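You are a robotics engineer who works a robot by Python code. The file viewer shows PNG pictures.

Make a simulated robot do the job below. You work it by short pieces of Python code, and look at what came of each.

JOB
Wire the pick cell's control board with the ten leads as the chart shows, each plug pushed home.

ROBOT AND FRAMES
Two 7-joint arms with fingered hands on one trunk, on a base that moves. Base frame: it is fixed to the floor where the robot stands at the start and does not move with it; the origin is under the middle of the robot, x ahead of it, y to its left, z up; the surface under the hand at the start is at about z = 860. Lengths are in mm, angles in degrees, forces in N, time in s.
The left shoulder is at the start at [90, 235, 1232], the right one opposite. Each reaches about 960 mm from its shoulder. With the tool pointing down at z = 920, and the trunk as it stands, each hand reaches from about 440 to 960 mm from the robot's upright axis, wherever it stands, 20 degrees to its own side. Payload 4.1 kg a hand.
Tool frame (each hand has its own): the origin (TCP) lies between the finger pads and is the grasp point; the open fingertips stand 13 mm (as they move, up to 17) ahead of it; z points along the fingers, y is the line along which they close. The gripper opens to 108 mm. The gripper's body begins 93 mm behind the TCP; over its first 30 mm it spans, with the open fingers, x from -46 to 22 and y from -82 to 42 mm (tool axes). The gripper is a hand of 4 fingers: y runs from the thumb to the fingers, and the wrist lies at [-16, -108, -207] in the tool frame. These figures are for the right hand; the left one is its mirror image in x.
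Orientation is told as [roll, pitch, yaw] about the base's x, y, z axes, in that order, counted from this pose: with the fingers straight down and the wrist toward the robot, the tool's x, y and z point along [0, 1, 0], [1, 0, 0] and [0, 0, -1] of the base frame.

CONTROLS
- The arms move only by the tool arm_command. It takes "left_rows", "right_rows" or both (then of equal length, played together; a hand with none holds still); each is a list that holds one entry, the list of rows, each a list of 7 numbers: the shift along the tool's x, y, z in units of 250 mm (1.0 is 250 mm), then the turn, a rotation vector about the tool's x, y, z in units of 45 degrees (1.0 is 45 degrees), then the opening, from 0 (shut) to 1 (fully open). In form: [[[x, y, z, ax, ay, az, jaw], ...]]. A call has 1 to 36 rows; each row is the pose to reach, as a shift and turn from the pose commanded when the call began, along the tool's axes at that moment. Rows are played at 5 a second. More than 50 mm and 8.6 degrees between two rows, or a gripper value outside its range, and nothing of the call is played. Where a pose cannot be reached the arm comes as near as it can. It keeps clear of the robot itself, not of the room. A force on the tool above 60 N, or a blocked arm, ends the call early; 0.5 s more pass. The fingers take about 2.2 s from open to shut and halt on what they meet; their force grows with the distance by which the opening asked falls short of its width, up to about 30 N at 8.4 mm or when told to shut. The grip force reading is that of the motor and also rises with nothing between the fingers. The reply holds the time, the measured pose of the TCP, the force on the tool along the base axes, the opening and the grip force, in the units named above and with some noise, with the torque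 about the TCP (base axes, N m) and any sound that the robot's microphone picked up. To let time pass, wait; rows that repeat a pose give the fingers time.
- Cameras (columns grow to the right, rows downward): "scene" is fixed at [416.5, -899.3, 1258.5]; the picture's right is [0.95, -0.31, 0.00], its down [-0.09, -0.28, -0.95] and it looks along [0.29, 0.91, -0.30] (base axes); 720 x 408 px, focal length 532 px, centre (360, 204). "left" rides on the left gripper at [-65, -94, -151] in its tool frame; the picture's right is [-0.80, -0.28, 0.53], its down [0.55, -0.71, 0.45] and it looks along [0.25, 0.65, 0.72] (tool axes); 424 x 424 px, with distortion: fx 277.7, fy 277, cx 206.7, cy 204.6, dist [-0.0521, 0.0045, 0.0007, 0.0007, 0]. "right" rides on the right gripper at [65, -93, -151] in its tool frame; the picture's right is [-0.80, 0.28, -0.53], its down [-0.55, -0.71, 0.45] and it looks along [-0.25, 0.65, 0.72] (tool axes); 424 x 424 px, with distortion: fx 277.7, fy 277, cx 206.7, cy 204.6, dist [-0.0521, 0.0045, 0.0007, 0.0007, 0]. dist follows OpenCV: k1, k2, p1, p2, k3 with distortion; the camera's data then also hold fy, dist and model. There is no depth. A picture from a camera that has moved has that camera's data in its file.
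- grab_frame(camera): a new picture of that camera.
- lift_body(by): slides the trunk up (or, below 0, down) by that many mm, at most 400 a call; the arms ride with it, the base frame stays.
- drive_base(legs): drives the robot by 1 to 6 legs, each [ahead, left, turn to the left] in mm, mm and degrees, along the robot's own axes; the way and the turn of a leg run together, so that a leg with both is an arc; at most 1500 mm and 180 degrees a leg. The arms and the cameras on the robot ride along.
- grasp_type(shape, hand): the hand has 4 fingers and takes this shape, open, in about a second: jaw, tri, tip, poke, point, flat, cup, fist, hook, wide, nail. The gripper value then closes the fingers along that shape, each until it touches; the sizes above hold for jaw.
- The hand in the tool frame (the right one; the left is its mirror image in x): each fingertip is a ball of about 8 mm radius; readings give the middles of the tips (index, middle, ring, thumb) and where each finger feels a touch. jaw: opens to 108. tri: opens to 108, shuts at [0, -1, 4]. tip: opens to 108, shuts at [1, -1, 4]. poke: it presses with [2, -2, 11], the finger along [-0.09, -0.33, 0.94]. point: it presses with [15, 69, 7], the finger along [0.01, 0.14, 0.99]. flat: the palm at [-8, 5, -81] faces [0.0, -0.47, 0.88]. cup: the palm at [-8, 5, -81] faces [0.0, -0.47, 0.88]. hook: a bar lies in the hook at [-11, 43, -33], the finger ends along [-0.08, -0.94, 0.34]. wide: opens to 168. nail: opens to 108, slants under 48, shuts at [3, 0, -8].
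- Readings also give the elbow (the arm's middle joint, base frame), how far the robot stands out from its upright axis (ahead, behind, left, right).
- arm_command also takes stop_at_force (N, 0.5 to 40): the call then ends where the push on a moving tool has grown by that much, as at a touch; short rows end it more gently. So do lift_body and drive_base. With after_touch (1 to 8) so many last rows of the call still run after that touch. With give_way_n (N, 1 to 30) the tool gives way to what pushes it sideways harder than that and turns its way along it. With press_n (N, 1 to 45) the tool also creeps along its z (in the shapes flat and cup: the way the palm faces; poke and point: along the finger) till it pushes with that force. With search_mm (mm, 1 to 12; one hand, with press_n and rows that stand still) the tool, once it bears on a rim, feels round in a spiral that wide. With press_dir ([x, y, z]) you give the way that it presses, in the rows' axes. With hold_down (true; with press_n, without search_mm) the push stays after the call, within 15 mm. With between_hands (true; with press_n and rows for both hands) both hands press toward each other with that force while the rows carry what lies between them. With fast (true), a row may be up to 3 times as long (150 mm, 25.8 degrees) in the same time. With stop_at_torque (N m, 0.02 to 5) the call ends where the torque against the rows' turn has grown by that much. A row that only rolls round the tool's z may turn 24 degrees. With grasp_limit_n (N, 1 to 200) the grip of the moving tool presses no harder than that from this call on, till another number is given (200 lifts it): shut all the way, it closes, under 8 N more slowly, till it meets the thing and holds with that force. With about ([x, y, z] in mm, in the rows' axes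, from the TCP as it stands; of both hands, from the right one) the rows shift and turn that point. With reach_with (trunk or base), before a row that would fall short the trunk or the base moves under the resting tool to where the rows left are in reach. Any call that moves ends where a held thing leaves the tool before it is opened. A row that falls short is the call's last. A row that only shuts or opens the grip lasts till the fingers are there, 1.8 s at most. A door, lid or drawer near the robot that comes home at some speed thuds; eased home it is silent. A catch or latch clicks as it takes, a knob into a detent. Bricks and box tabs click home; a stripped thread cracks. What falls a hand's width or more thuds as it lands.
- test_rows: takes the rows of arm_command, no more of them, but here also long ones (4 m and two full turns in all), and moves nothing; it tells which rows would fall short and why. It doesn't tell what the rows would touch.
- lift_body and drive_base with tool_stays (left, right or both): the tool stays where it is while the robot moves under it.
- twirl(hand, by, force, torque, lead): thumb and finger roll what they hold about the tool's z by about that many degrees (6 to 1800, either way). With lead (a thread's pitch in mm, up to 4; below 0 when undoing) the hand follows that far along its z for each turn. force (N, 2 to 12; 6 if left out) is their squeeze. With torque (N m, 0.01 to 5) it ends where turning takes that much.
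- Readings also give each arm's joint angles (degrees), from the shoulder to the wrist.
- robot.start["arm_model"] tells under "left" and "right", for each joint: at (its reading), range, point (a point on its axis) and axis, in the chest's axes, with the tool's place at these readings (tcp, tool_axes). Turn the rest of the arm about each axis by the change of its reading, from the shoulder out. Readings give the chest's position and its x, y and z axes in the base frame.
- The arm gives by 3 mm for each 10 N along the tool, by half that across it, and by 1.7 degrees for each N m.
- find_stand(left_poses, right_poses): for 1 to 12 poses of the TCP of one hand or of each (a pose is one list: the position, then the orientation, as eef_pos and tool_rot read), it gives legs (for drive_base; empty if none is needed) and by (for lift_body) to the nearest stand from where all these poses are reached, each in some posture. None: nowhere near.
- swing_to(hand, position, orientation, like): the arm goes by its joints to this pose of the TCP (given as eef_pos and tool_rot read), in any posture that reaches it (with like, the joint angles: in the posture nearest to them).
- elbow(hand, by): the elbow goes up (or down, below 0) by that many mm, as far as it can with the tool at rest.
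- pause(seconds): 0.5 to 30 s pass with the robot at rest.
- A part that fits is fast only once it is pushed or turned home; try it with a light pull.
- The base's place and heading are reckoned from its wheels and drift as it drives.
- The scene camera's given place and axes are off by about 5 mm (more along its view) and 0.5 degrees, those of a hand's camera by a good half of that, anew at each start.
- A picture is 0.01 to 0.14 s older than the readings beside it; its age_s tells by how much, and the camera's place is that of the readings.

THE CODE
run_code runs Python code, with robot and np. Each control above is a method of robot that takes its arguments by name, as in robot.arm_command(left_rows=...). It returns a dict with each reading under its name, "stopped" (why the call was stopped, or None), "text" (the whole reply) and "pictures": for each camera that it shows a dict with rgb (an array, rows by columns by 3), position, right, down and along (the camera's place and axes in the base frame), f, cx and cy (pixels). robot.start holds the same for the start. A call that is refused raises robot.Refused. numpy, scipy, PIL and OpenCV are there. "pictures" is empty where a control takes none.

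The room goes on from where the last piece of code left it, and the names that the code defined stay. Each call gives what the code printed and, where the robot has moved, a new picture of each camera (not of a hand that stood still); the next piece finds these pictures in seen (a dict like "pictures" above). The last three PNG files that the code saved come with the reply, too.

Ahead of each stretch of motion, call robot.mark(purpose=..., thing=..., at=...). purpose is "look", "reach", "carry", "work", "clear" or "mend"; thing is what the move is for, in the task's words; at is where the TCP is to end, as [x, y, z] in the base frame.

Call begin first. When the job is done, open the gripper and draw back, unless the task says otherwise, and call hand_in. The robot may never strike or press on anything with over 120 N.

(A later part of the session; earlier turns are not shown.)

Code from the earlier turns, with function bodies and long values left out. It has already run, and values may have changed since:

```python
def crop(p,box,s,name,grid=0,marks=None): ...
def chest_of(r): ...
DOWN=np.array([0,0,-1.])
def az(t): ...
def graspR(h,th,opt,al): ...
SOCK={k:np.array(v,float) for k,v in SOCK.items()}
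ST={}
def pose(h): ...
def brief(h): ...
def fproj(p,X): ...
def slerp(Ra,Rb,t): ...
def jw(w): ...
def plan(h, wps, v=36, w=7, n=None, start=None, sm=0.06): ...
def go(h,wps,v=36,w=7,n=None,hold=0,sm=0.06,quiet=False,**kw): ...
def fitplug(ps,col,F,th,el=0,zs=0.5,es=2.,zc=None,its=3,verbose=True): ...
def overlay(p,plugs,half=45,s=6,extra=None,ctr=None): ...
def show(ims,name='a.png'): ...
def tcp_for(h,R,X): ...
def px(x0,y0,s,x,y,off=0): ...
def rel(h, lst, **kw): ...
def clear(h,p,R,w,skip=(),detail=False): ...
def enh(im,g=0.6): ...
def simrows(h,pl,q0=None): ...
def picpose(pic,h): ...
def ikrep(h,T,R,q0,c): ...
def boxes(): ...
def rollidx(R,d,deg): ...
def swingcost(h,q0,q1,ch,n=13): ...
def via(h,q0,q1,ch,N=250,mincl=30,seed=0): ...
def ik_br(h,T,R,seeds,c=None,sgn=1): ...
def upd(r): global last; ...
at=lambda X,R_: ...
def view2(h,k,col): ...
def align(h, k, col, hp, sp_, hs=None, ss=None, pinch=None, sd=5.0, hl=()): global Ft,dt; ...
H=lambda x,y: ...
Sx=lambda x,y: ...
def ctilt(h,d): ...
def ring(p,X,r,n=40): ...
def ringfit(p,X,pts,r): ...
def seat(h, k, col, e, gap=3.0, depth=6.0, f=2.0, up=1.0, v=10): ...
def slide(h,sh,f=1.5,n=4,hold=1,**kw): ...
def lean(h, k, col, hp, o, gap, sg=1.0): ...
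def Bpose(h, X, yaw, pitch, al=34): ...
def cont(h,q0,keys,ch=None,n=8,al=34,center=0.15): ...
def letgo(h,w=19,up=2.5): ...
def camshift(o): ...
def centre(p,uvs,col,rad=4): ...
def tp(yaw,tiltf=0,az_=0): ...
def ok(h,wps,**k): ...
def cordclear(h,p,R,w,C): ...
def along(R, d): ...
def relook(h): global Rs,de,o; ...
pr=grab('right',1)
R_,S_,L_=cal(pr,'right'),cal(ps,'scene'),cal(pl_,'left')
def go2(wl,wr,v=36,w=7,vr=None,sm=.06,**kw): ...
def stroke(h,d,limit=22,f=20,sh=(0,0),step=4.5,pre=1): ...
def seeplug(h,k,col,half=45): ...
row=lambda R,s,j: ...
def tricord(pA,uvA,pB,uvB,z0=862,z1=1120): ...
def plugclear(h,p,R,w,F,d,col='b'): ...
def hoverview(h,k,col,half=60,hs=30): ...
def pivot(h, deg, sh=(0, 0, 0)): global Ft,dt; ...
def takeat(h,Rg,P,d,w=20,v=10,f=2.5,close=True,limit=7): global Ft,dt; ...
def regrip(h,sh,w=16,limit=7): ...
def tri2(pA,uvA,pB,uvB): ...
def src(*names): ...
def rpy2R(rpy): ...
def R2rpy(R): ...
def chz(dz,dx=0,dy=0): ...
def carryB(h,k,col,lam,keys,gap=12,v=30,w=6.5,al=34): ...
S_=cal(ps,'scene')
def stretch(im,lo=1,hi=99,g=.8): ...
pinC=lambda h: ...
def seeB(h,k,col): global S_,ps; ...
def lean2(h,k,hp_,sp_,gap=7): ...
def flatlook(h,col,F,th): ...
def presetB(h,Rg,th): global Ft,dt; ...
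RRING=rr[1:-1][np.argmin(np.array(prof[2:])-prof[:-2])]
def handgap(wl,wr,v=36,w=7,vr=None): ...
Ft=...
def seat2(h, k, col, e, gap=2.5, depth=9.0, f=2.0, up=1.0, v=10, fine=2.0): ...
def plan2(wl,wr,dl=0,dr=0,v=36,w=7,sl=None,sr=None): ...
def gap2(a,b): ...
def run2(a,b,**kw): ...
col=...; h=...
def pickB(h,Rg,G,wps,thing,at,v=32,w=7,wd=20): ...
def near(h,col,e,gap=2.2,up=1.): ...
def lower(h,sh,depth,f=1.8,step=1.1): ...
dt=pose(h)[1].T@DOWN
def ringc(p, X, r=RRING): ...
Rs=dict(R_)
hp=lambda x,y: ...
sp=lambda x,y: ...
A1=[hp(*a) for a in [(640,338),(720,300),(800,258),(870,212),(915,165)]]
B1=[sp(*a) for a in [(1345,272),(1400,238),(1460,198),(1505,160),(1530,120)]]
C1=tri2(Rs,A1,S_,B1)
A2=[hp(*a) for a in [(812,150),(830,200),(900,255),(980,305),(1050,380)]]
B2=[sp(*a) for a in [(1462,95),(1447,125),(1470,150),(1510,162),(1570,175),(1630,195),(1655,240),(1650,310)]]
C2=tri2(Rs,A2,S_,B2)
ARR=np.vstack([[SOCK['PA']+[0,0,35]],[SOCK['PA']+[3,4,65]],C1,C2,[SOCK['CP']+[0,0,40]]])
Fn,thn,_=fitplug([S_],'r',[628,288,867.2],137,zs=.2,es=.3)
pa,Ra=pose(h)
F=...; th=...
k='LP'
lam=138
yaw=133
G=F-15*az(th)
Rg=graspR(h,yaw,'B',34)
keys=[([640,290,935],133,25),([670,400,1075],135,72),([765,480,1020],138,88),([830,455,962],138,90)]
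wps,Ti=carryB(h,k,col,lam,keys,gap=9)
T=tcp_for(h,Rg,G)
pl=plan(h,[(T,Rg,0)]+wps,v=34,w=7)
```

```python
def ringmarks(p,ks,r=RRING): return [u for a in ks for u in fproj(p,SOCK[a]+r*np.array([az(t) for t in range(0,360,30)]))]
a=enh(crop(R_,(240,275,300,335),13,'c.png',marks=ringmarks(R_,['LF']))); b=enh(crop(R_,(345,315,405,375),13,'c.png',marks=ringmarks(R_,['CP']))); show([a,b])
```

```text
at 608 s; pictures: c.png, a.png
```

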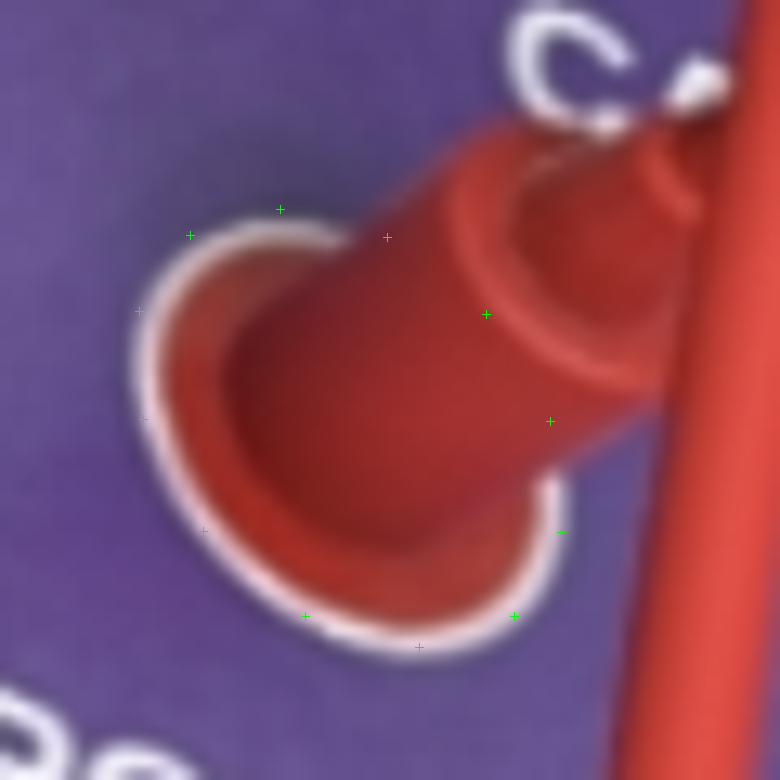

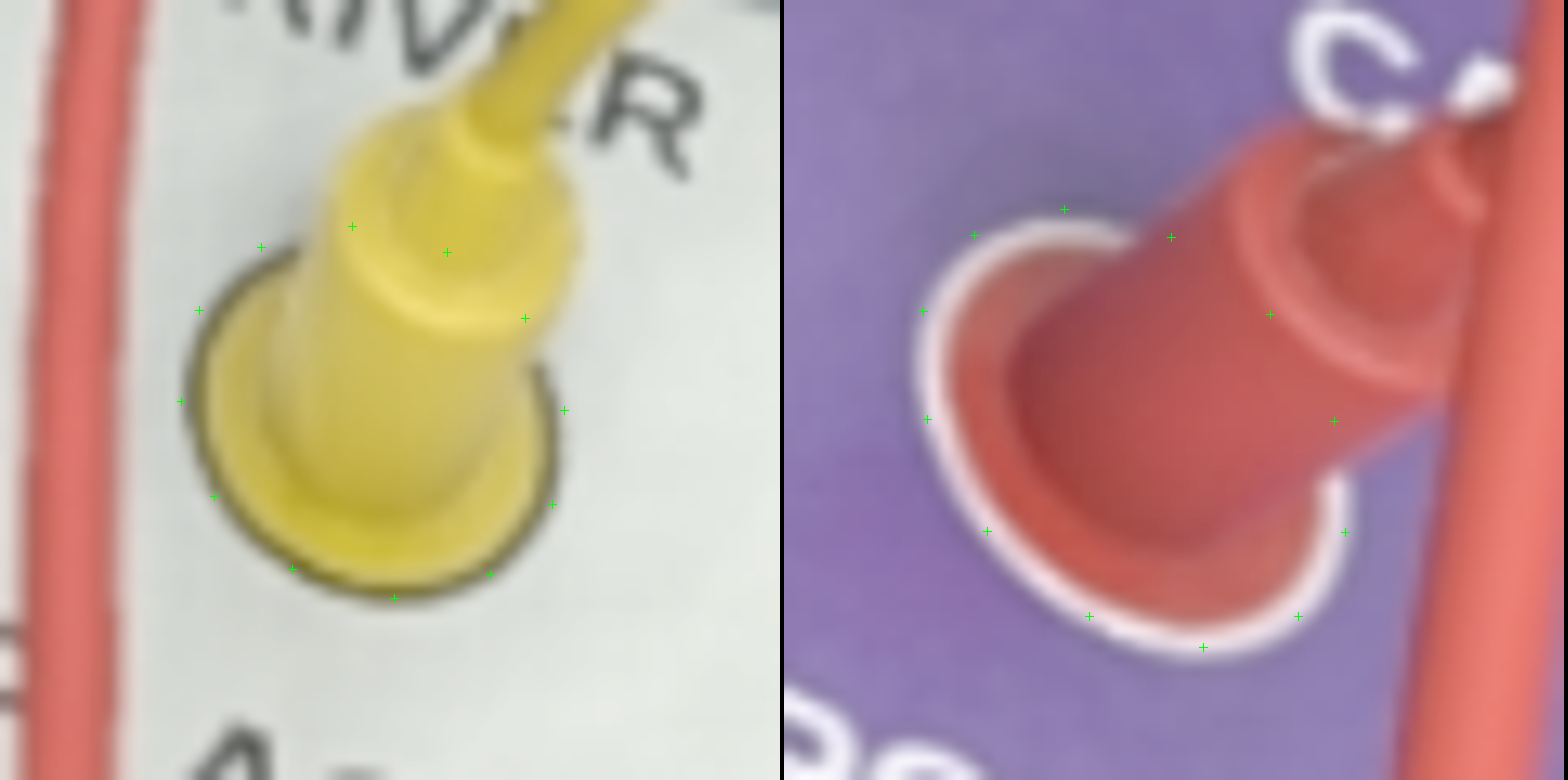

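```python
hp=lambda x,y:px(175,232,10,x,y); sp=lambda x,y:px(361,139,20,x,y,804)
hs=[(SOCK['LF'],fproj(R_,SOCK['LF'])[0]+[0,.5]),(SOCK['CP'],fproj(R_,SOCK['CP'])[0]+[0,.7])]
e=align(h,k,col,[(-25,hp(382,255),.4),(-35,hp(400,152),1.2)],[(9.5,sp(1078,470),.4),(0,sp(1086,400),.4)],hs=hs,ss=sp(1122,548),sd=6)
robot.mark(purpose='work',thing='second red lead, plug into LIGHT DRIVER: POWER',at=[float(x) for x in pose(h)[0]+e-[0,0,9.5]])
near(h,col,e); seeB(h,k,col)
a=enh(crop(R_,(235,270,305,340),11,'c.png',marks=ringmarks(R_,['LF']))); b=enh(crop(R_,(345,310,415,380),11,'c.png',marks=ringmarks(R_,['CP']))); show([a,b],'b.png')
```

```text
e [  5.1  -5.2 -10. ] sd [0.9 1.5 0.8] dir [ -3.7   9.4 -99.5] delta [0.3 0.2 0.3] maxres 1.3
tilt idx -6 thumb 17 mean 6 | axial 0.0 0.7 | touch dist 13.3 tips 23.0
left 
de [0. 0. 0.]
tip-sock [ 1.7 -2.3  0.9]
scene crop [361 139] x20 off 804
at 609 s; pictures: scene, left, a.png, c.png, b.png
```

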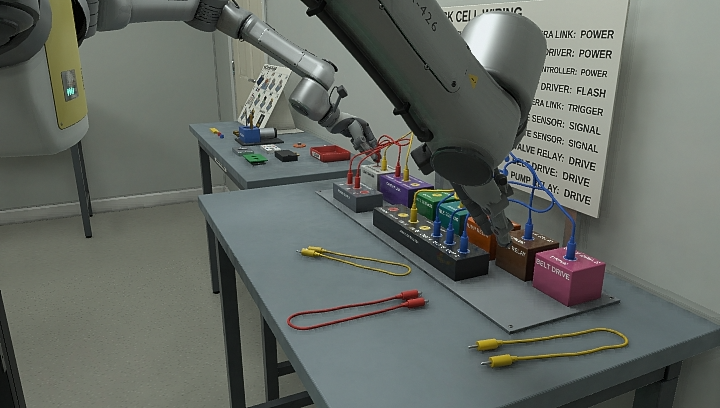

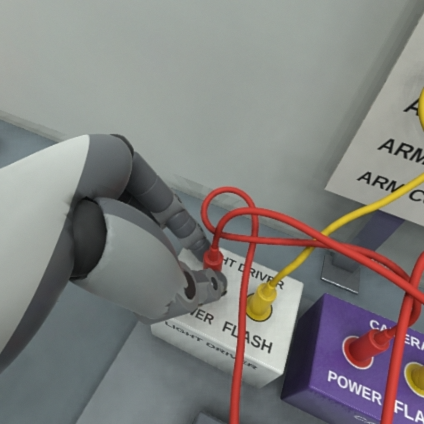

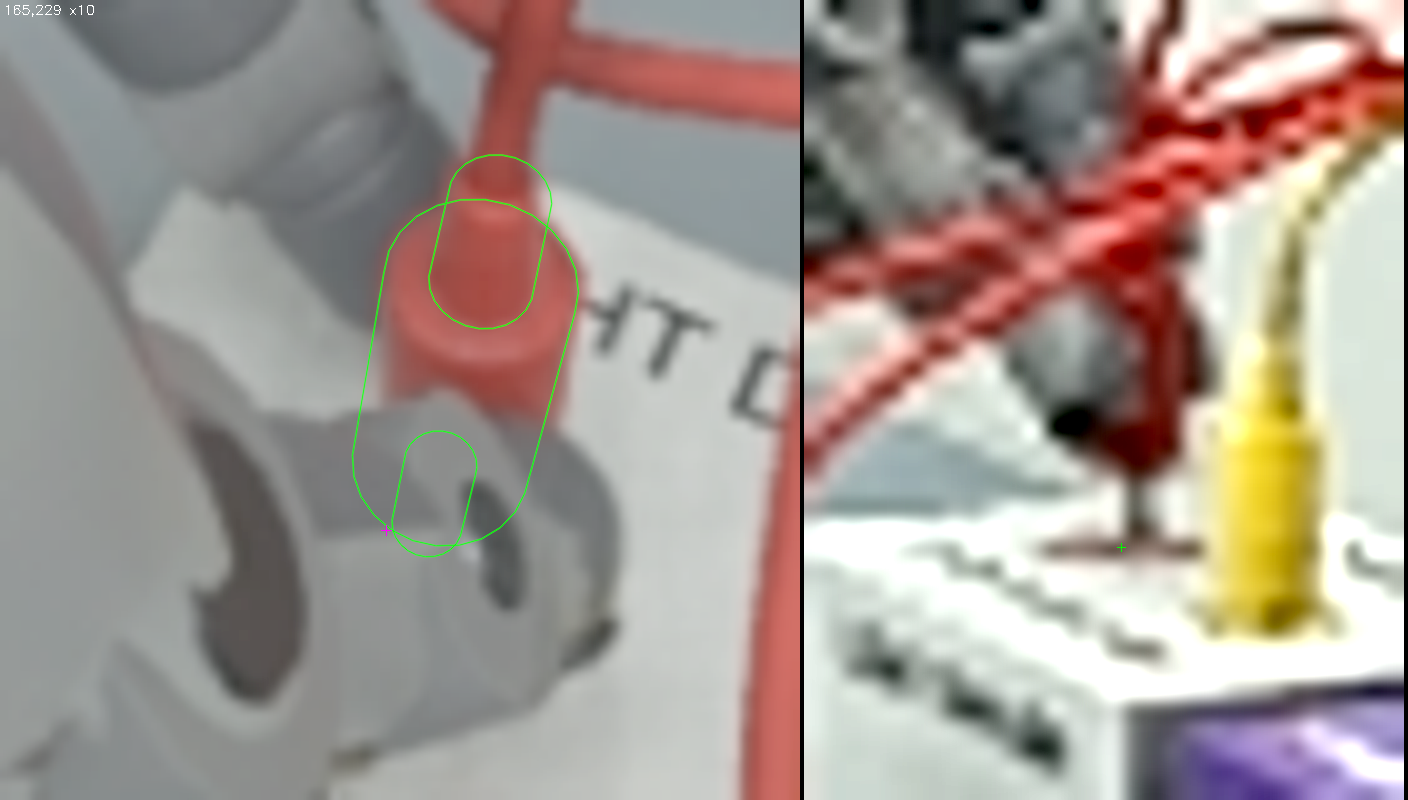

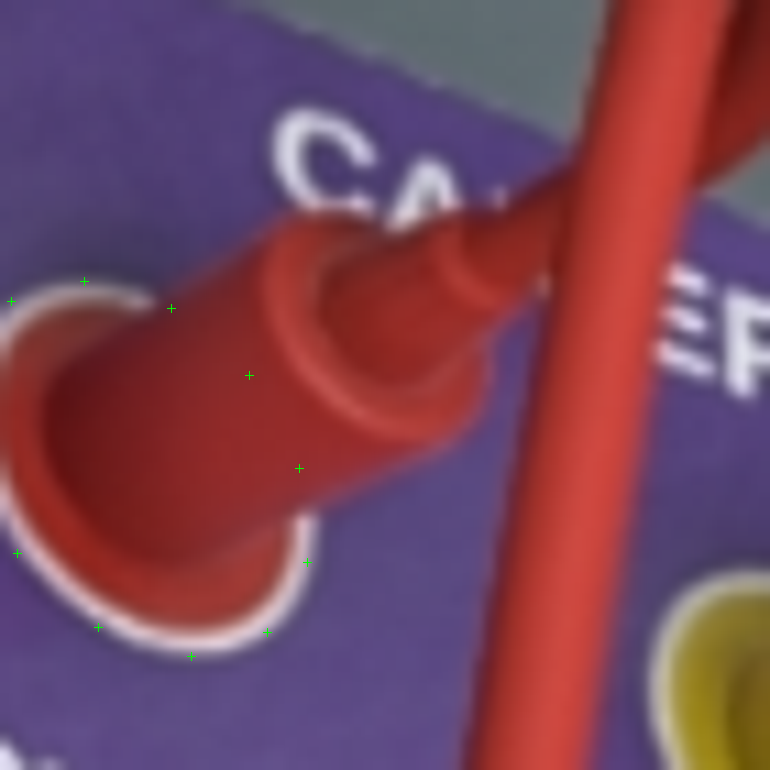

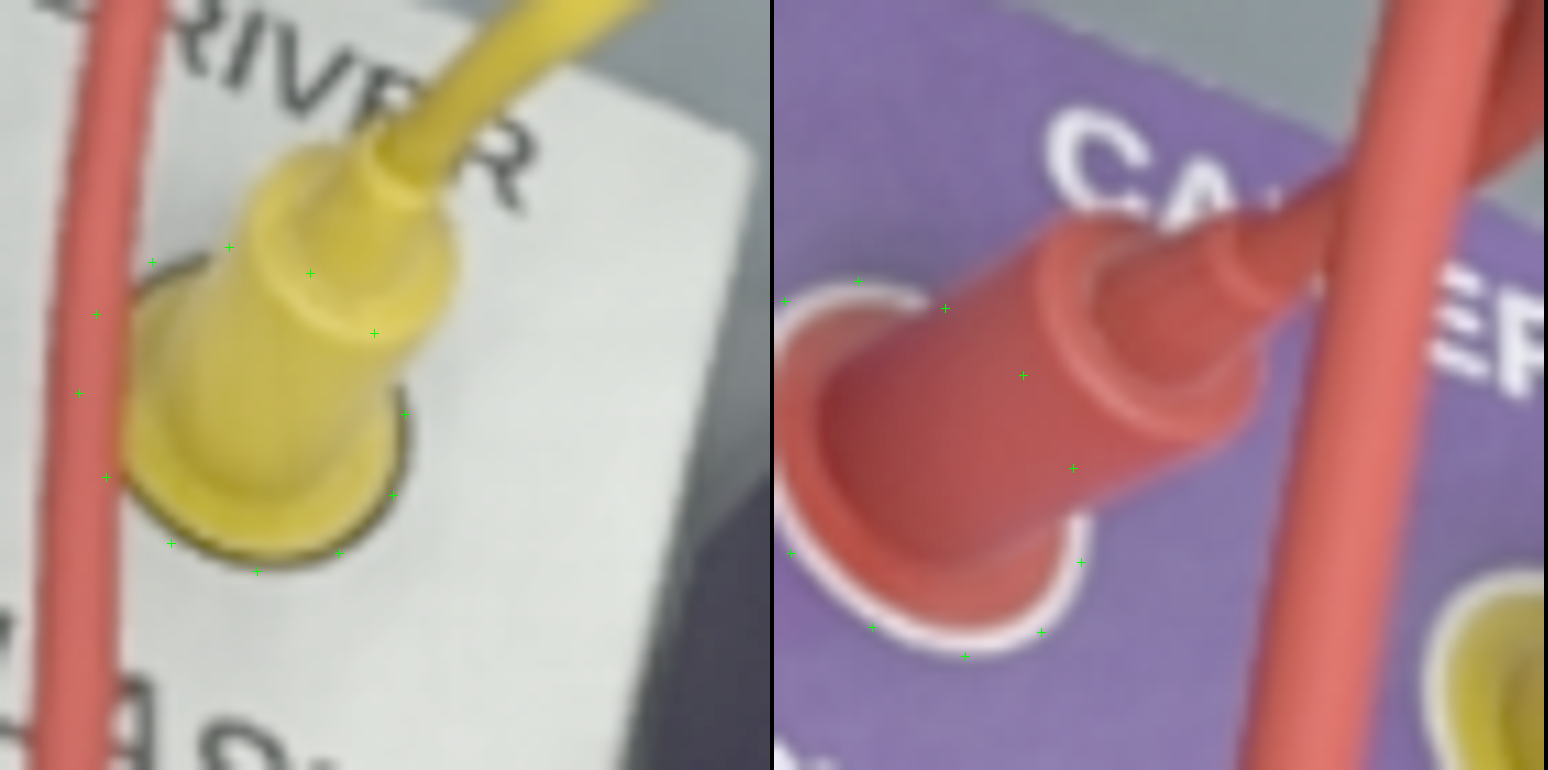

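```python
hp=lambda x,y:px(165,229,10,x,y); sp=lambda x,y:px(361,139,20,x,y,804)
hs=[(SOCK['LF'],fproj(R_,SOCK['LF'])[0]+[.9,-.1]),(SOCK['CP'],fproj(R_,SOCK['CP'])[0]+[.6,-.1])]
e=align(h,k,col,[(-25,hp(484,284),.4),(-35,hp(498,182),1.)],[(9.5,sp(1137,537),.4),(0,sp(1137,466),.4)],hs=hs,ss=sp(1122,548),sd=6,hl=[(hp(477,405),.35)])
p,R=picpose(pr,h); P=[(p+R@Ft,R@dt,col)]; c=SOCK[k]+[0,0,18]; print(Ft,dt)
show([enh(overlay(R_,P,half=40,s=10,ctr=c)),enh(overlay(S_,P,half=20,s=20,extra=[SOCK[k]],ctr=c))])
```

```text
e [-0.8  5.3 -2.1] sd [0.9 0.8 0.7] dir [  0.2  -7.8 -99.7] delta [-0.8  0.6  0.9] maxres 2.3
[ 5.6 -2.4 17.2] [ 0.6 -0.   0.8]
at 609 s; pictures: a.png
```

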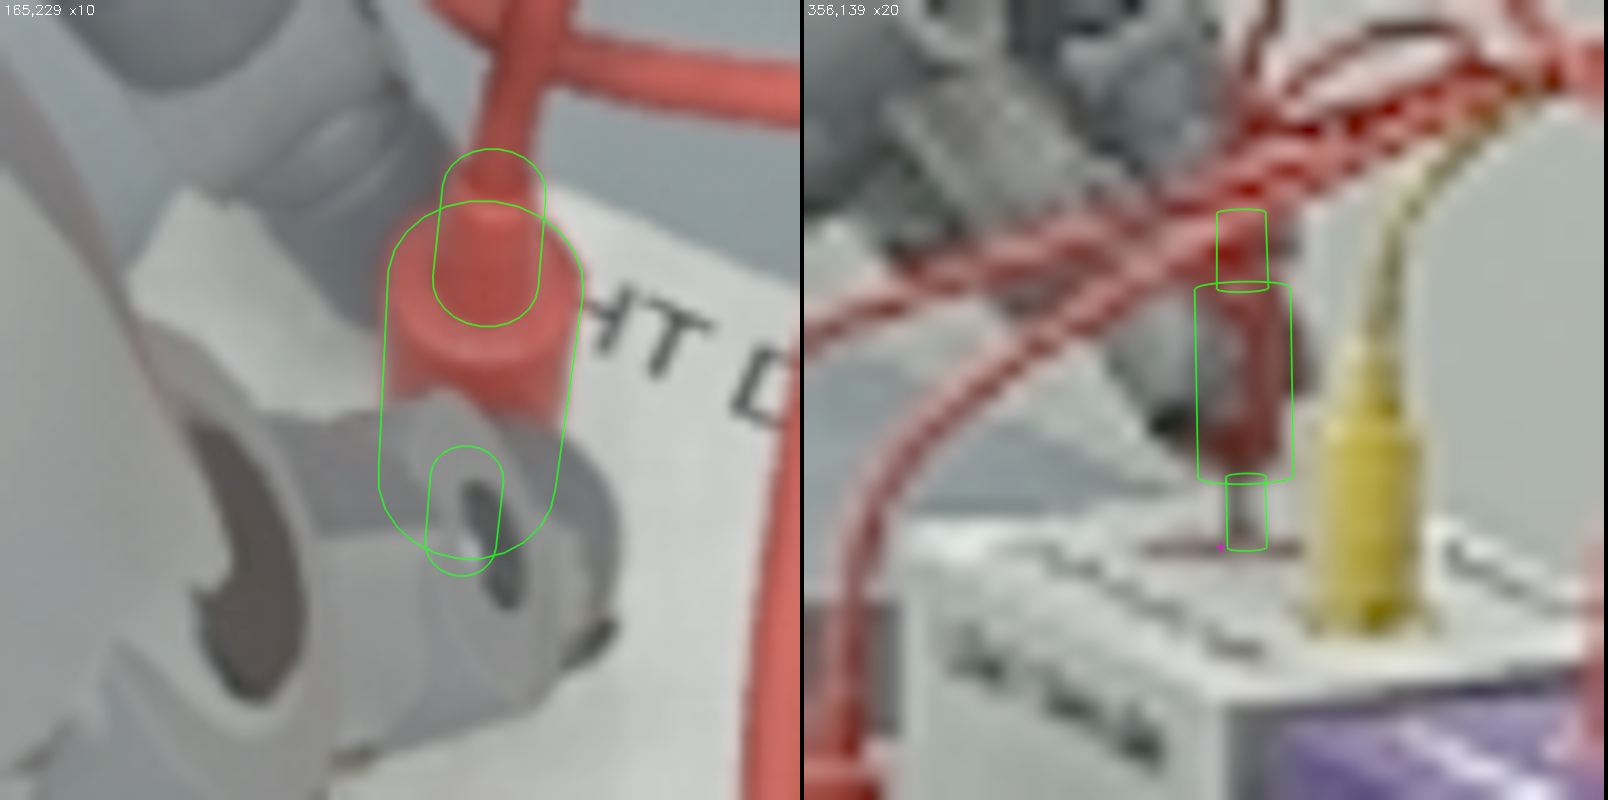

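```python
near(h,col,e,gap=2.); seeB(h,k,col)
a=enh(crop(R_,(235,270,305,340),11,'c.png',marks=ringmarks(R_,['LF']))); b=enh(crop(R_,(340,310,410,380),11,'c.png',marks=ringmarks(R_,['CP']))); show([a,b],'b.png')
```

```text
tilt idx -11 thumb 20 mean 5 | axial 0.6 1.2 | touch dist 13.6 tips 23.0
left 
de [0. 0. 0.]
tip-sock [0.2 0.2 1.3]
scene crop [361 139] x20 off 804
at 611 s; pictures: scene, left, a.png, c.png, b.png
```

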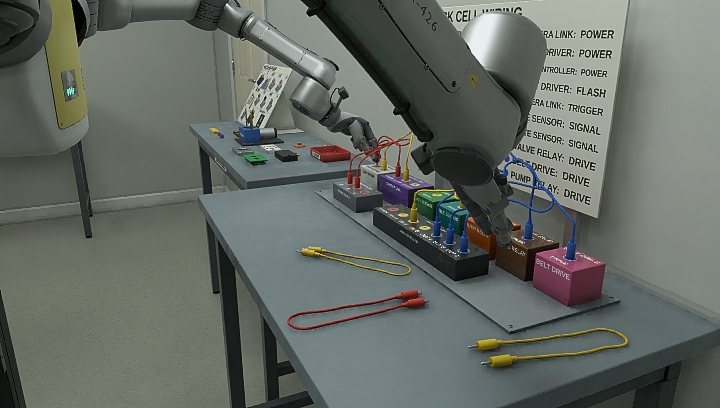

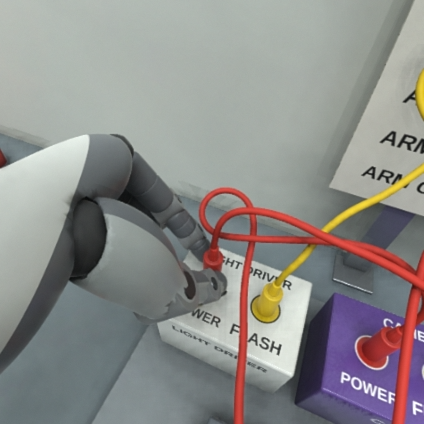

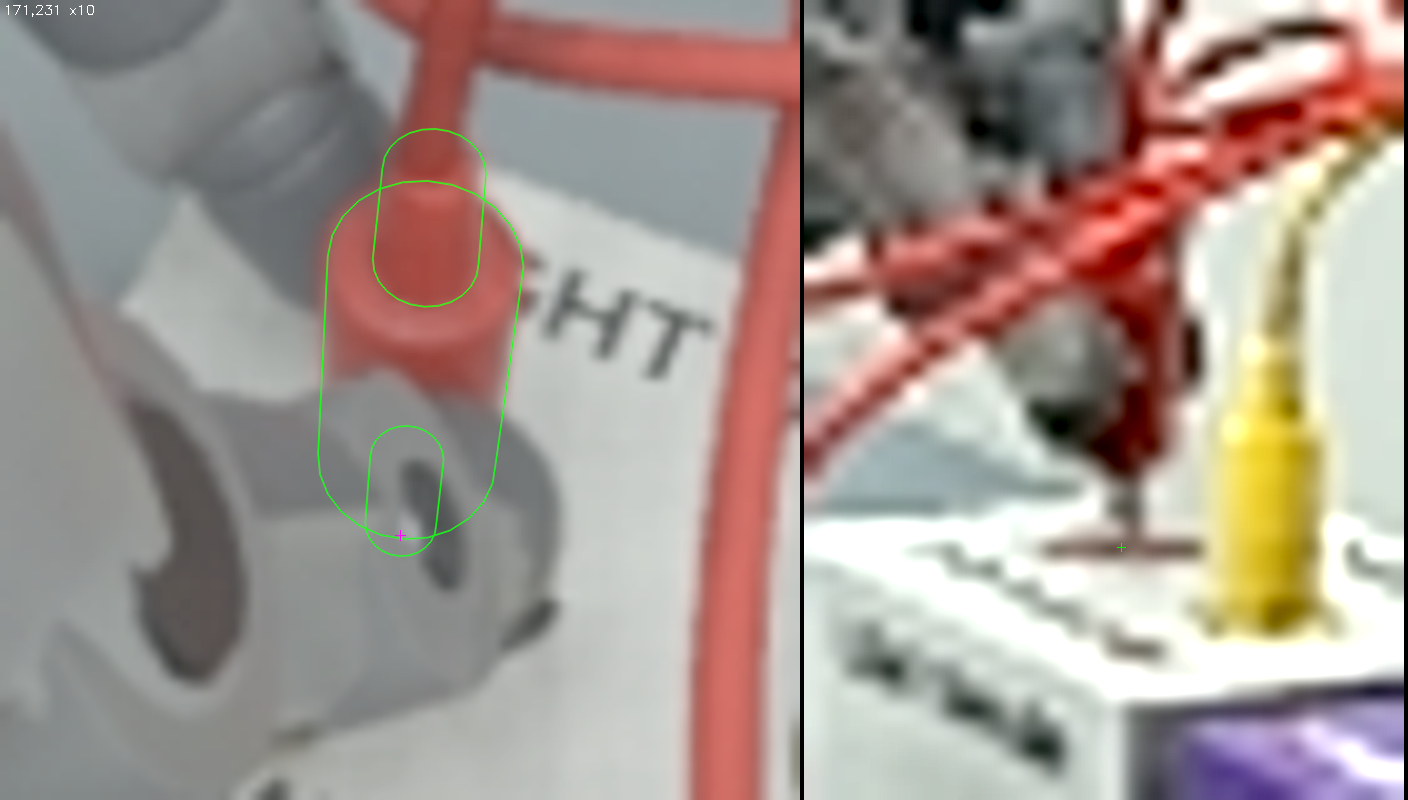

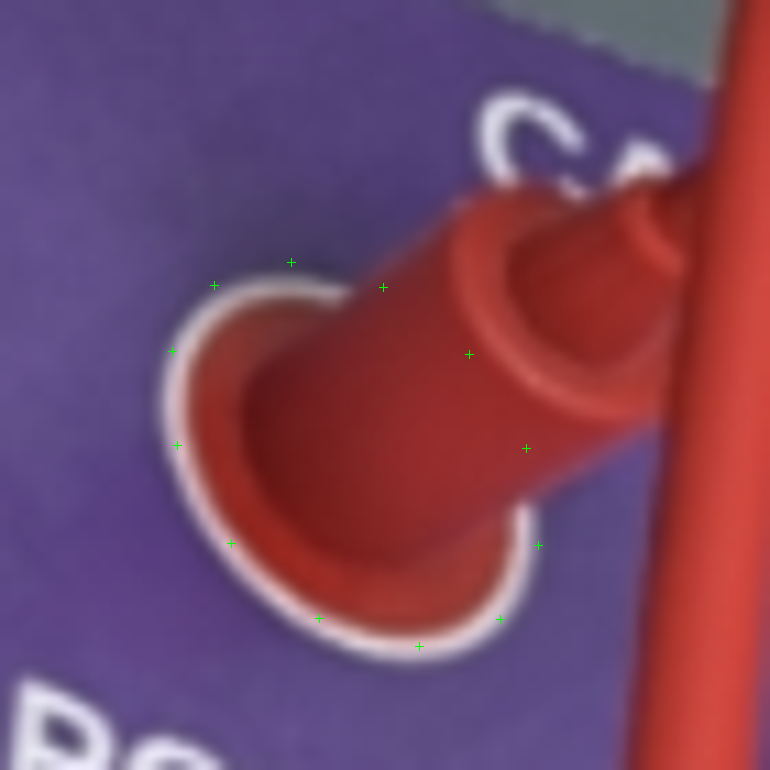

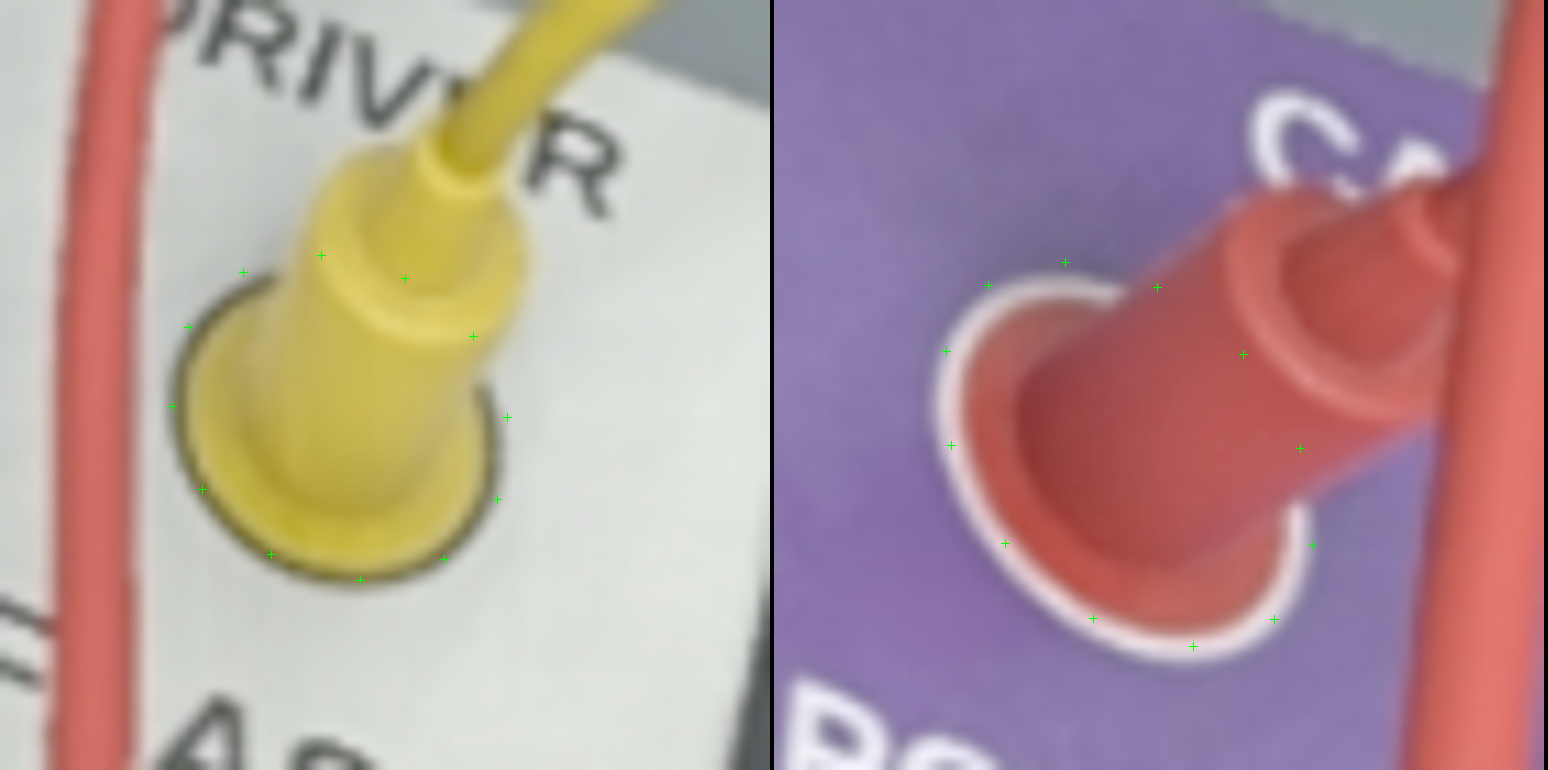

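```python
lower(h,(-.5,-.1),6.7); seeB(h,k,col)
```

```text
t 612.5 left pos [875.6, 404.8, 950.8] rot [-36.4, -0.7, 48.1] F [-0.7, -1.0, 1.2] T [-0.01, 0.03, -0.02] open 6.2 grip 3.8 q [76.4, 68.7, -101.9, 83.9, -145.7, 30.7, -41.9] tips [-1.7, 10.2, 5.4] [0.1, -12.5, 2.2] stopped stopped in row 7 (left hand): the force on the tool changed by as much as was asked; the commanded pose now lies on the row's line, as far along as the tool got
   >> left_touch: [[-1.3, 6.4, 5.4], -, -, [-1.6, -7.5, 4.3]]
   >> left joints allow a turn about the tool's z of: [130.0, -130.0]
   >> stopped in row 7 (left hand): the force on the tool changed by as much as was asked; the commanded pose now lies on the row's line, as far along as the tool got
moved [-1.1 -1.2 -4. ]
tilt idx -5 thumb 28 mean 11 | axial 0.3 0.6 | touch dist 13.9 tips 23.0
left 
de [0. 0. 0.]
tip-sock [-0.2 -0.5 -2.9]
scene crop [361 139] x20 off 804
at 613 s; pictures: scene, left, c.png, a.png
```

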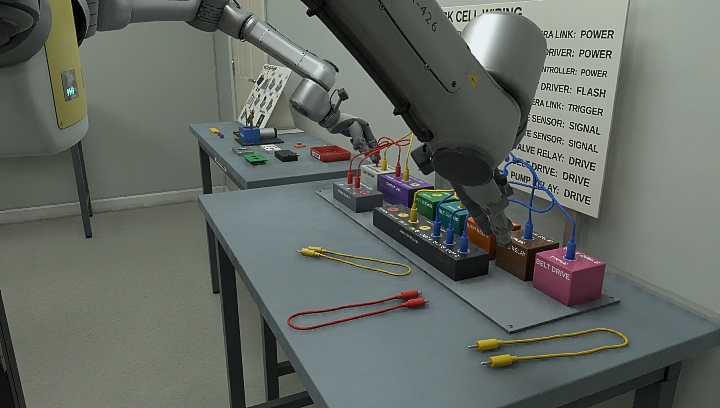

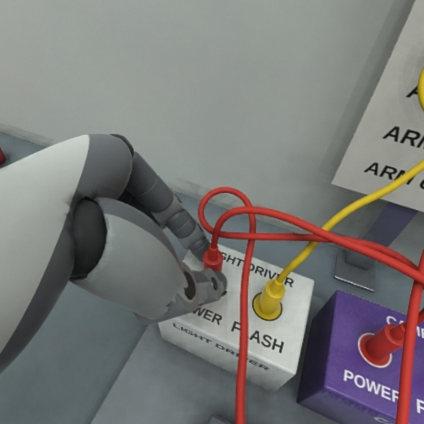

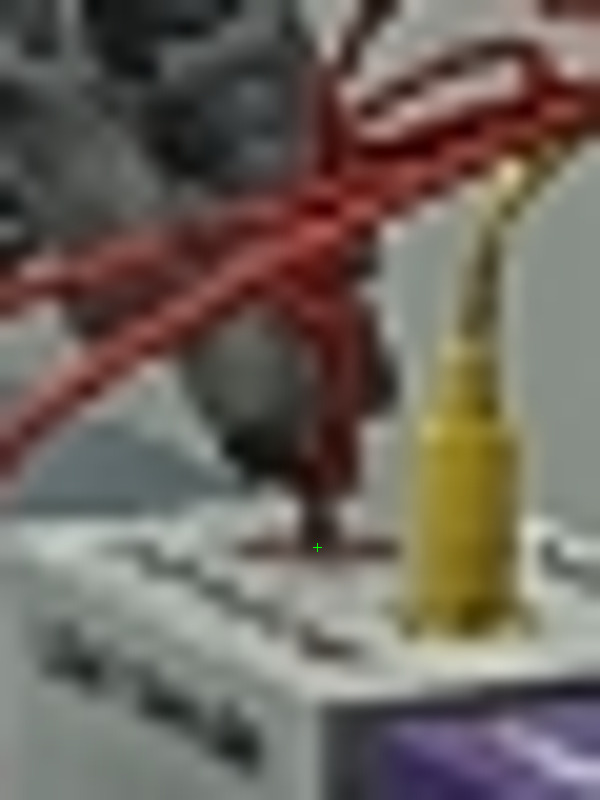

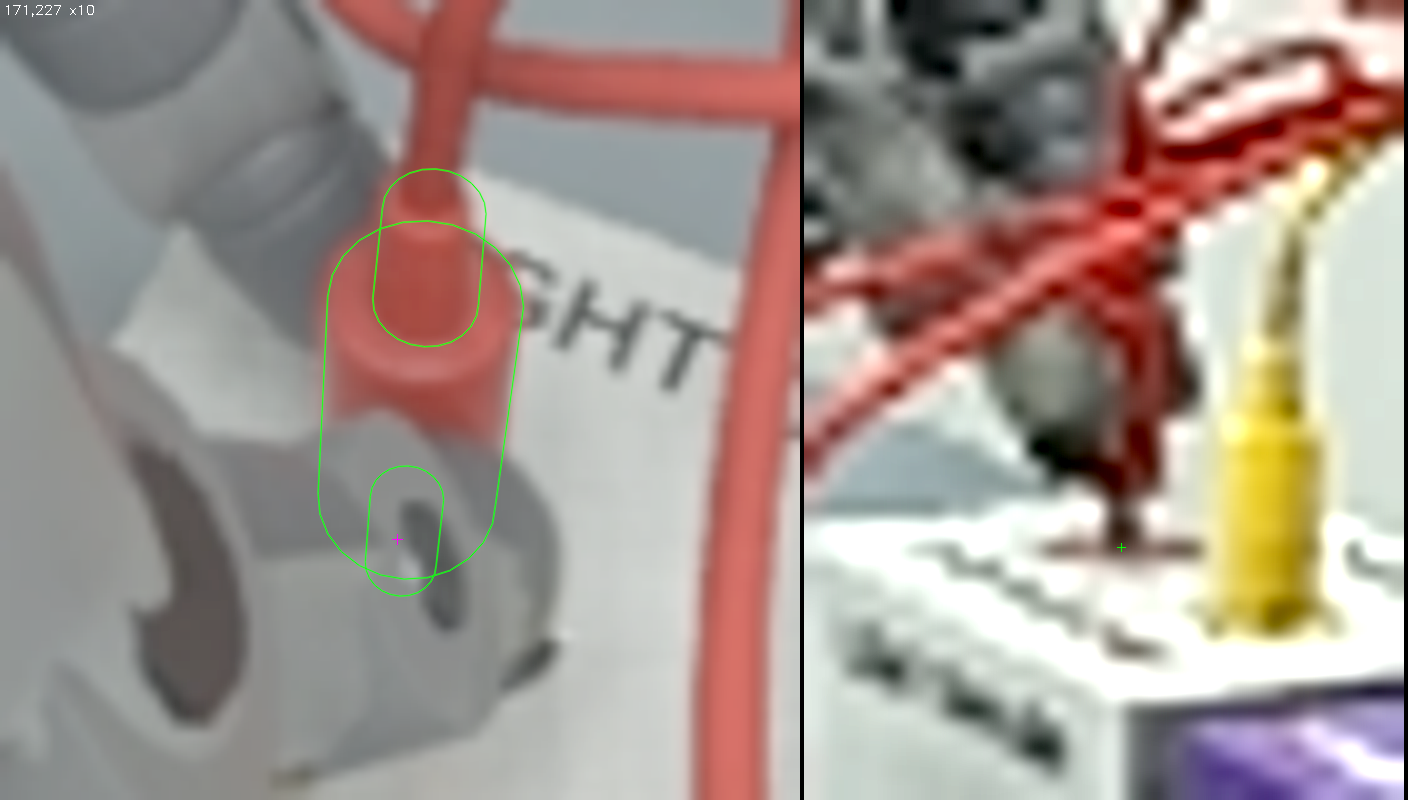

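```python
stroke(h,12,limit=12,f=15,sh=(0.2,0.2),step=4); seeB(h,k,col)
```

```text
t 613.8 left pos [873.8, 406.5, 944.1] rot [-36.3, -1.1, 48.4] F [-4.3, 2.6, 8.7] T [-0.01, -0.02, -0.01] open 4.2 grip 12.4 q [74.9, 68.0, -100.9, 83.3, -147.6, 31.1, -40.8] tips [-1.6, 10.2, 4.6] [-1.2, -10.7, 2.9] stopped None
   >> left_touch: [[-3.3, 4.3, 5.6], -, -, [-4.0, -6.3, 5.0]]
   >> left joints allow a turn about the tool's z of: [130.0, -130.0]
moved [-1.8  1.7 -6.7]
tilt idx 18 thumb 38 mean 28 | axial -0.1 -0.1 | touch dist 10.6 tips 21.0
left 
de [0. 0. 0.]
tip-sock [ -0.6   2.  -10. ]
scene crop [361 139] x20 off 804
at 614 s; pictures: scene, left, c.png, a.png
```

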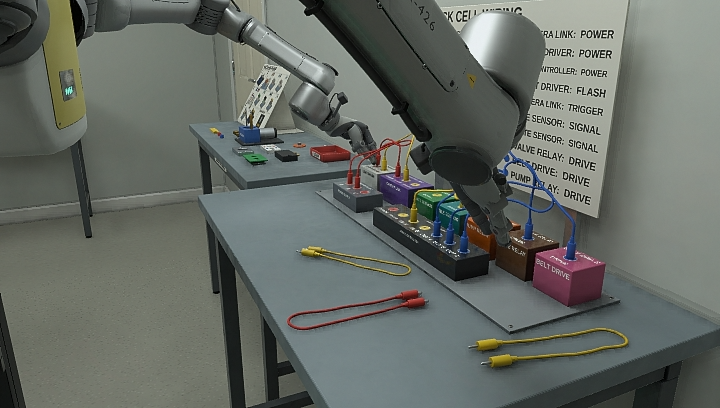

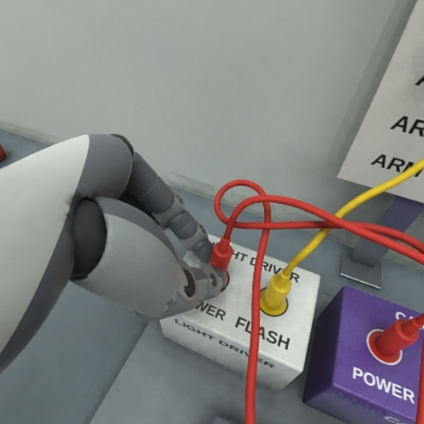

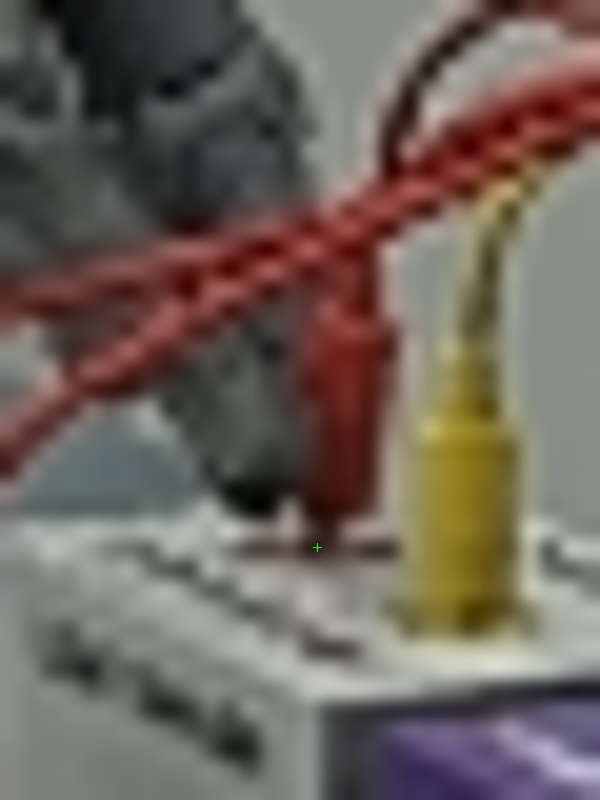

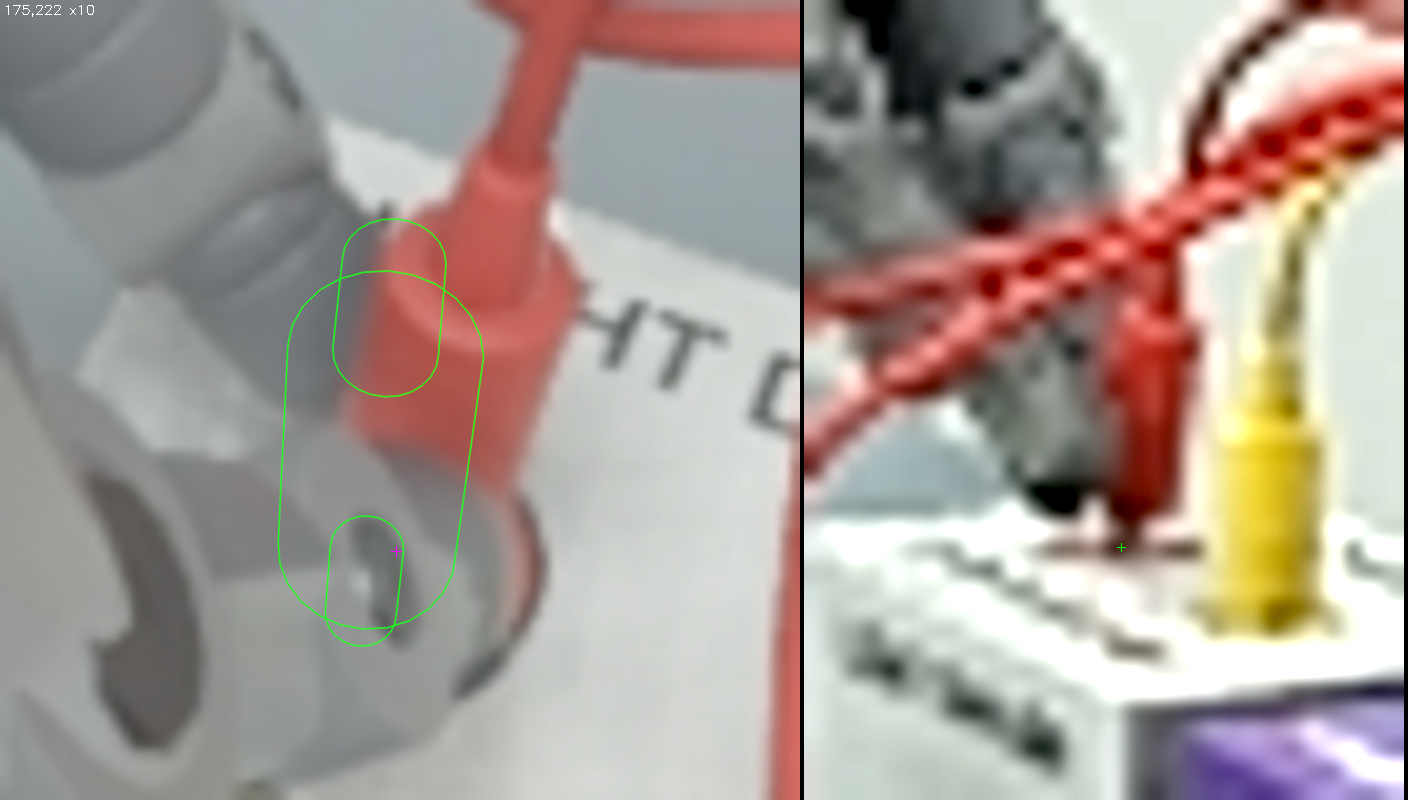

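```python
robot.mark(purpose='mend',thing='second red lead, plug in LIGHT DRIVER: POWER: centred grip',at=[877.,403.,949.])
dt0=dt.copy(); dt=pose(h)[1].T@DOWN
regrip(h,[2.0,-2.2,10.4]); rel(h,[([-1.3,1.2,0],0.),([-1.3,1.2,0],0.)],grasp_limit_n=18); brief(h); ctilt(h,dt); seeB(h,k,col)
a=enh(crop(R_,(235,270,305,340),11,'c.png',marks=ringmarks(R_,['LF']))); b=enh(crop(R_,(340,310,410,380),11,'c.png',marks=ringmarks(R_,['CP']))); show([a,b],'b.png')
```

```text
t 616.8 left pos [877.3, 403.7, 948.5] rot [-36.2, -1.0, 48.3] F [-0.8, -1.0, -0.1] T [-0.03, -0.02, 0.0] open 7.9 grip 7.1 q [75.8, 68.2, -101.0, 83.7, -146.5, 31.7, -41.6] tips [-0.8, 10.0, 4.7] [-0.6, -13.9, 3.2] stopped None
   >> left_touch: [[-2.2, 5.6, 5.2], -, -, [-0.6, -8.2, 4.0]]
   >> left joints allow a turn about the tool's z of: [130.0, -130.0]
tilt idx 18 thumb 5 mean 11 | axial -0.3 0.5 | touch dist 13.9 tips 23.9
t 618.4 left pos [876.6, 403.7, 948.5] rot [-36.3, -1.1, 48.3] F [1.4, -1.0, 0.5] T [-0.01, -0.01, 0.02] open 5.9 grip 18.3 q [75.6, 68.5, -100.8, 84.1, -146.9, 31.7, -41.4] tips [-0.8, 10.0, 4.7] [0.4, -12.3, 3.0] stopped None
   >> left_touch: [[-1.3, 4.9, 4.4], -, -, [-0.6, -7.6, 4.2]]
   >> left joints allow a turn about the tool's z of: [130.0, -130.0]
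tilt idx 3 thumb 18 mean 10 | axial -0.4 0.3 | touch dist 12.5 tips 22.4
left 
de [0. 0. 0.]
tip-sock [ 1.4 -2.  -4.4]
scene crop [361 139] x20 off 804
at 618 s; pictures: scene, left, a.png, c.png, b.png
```

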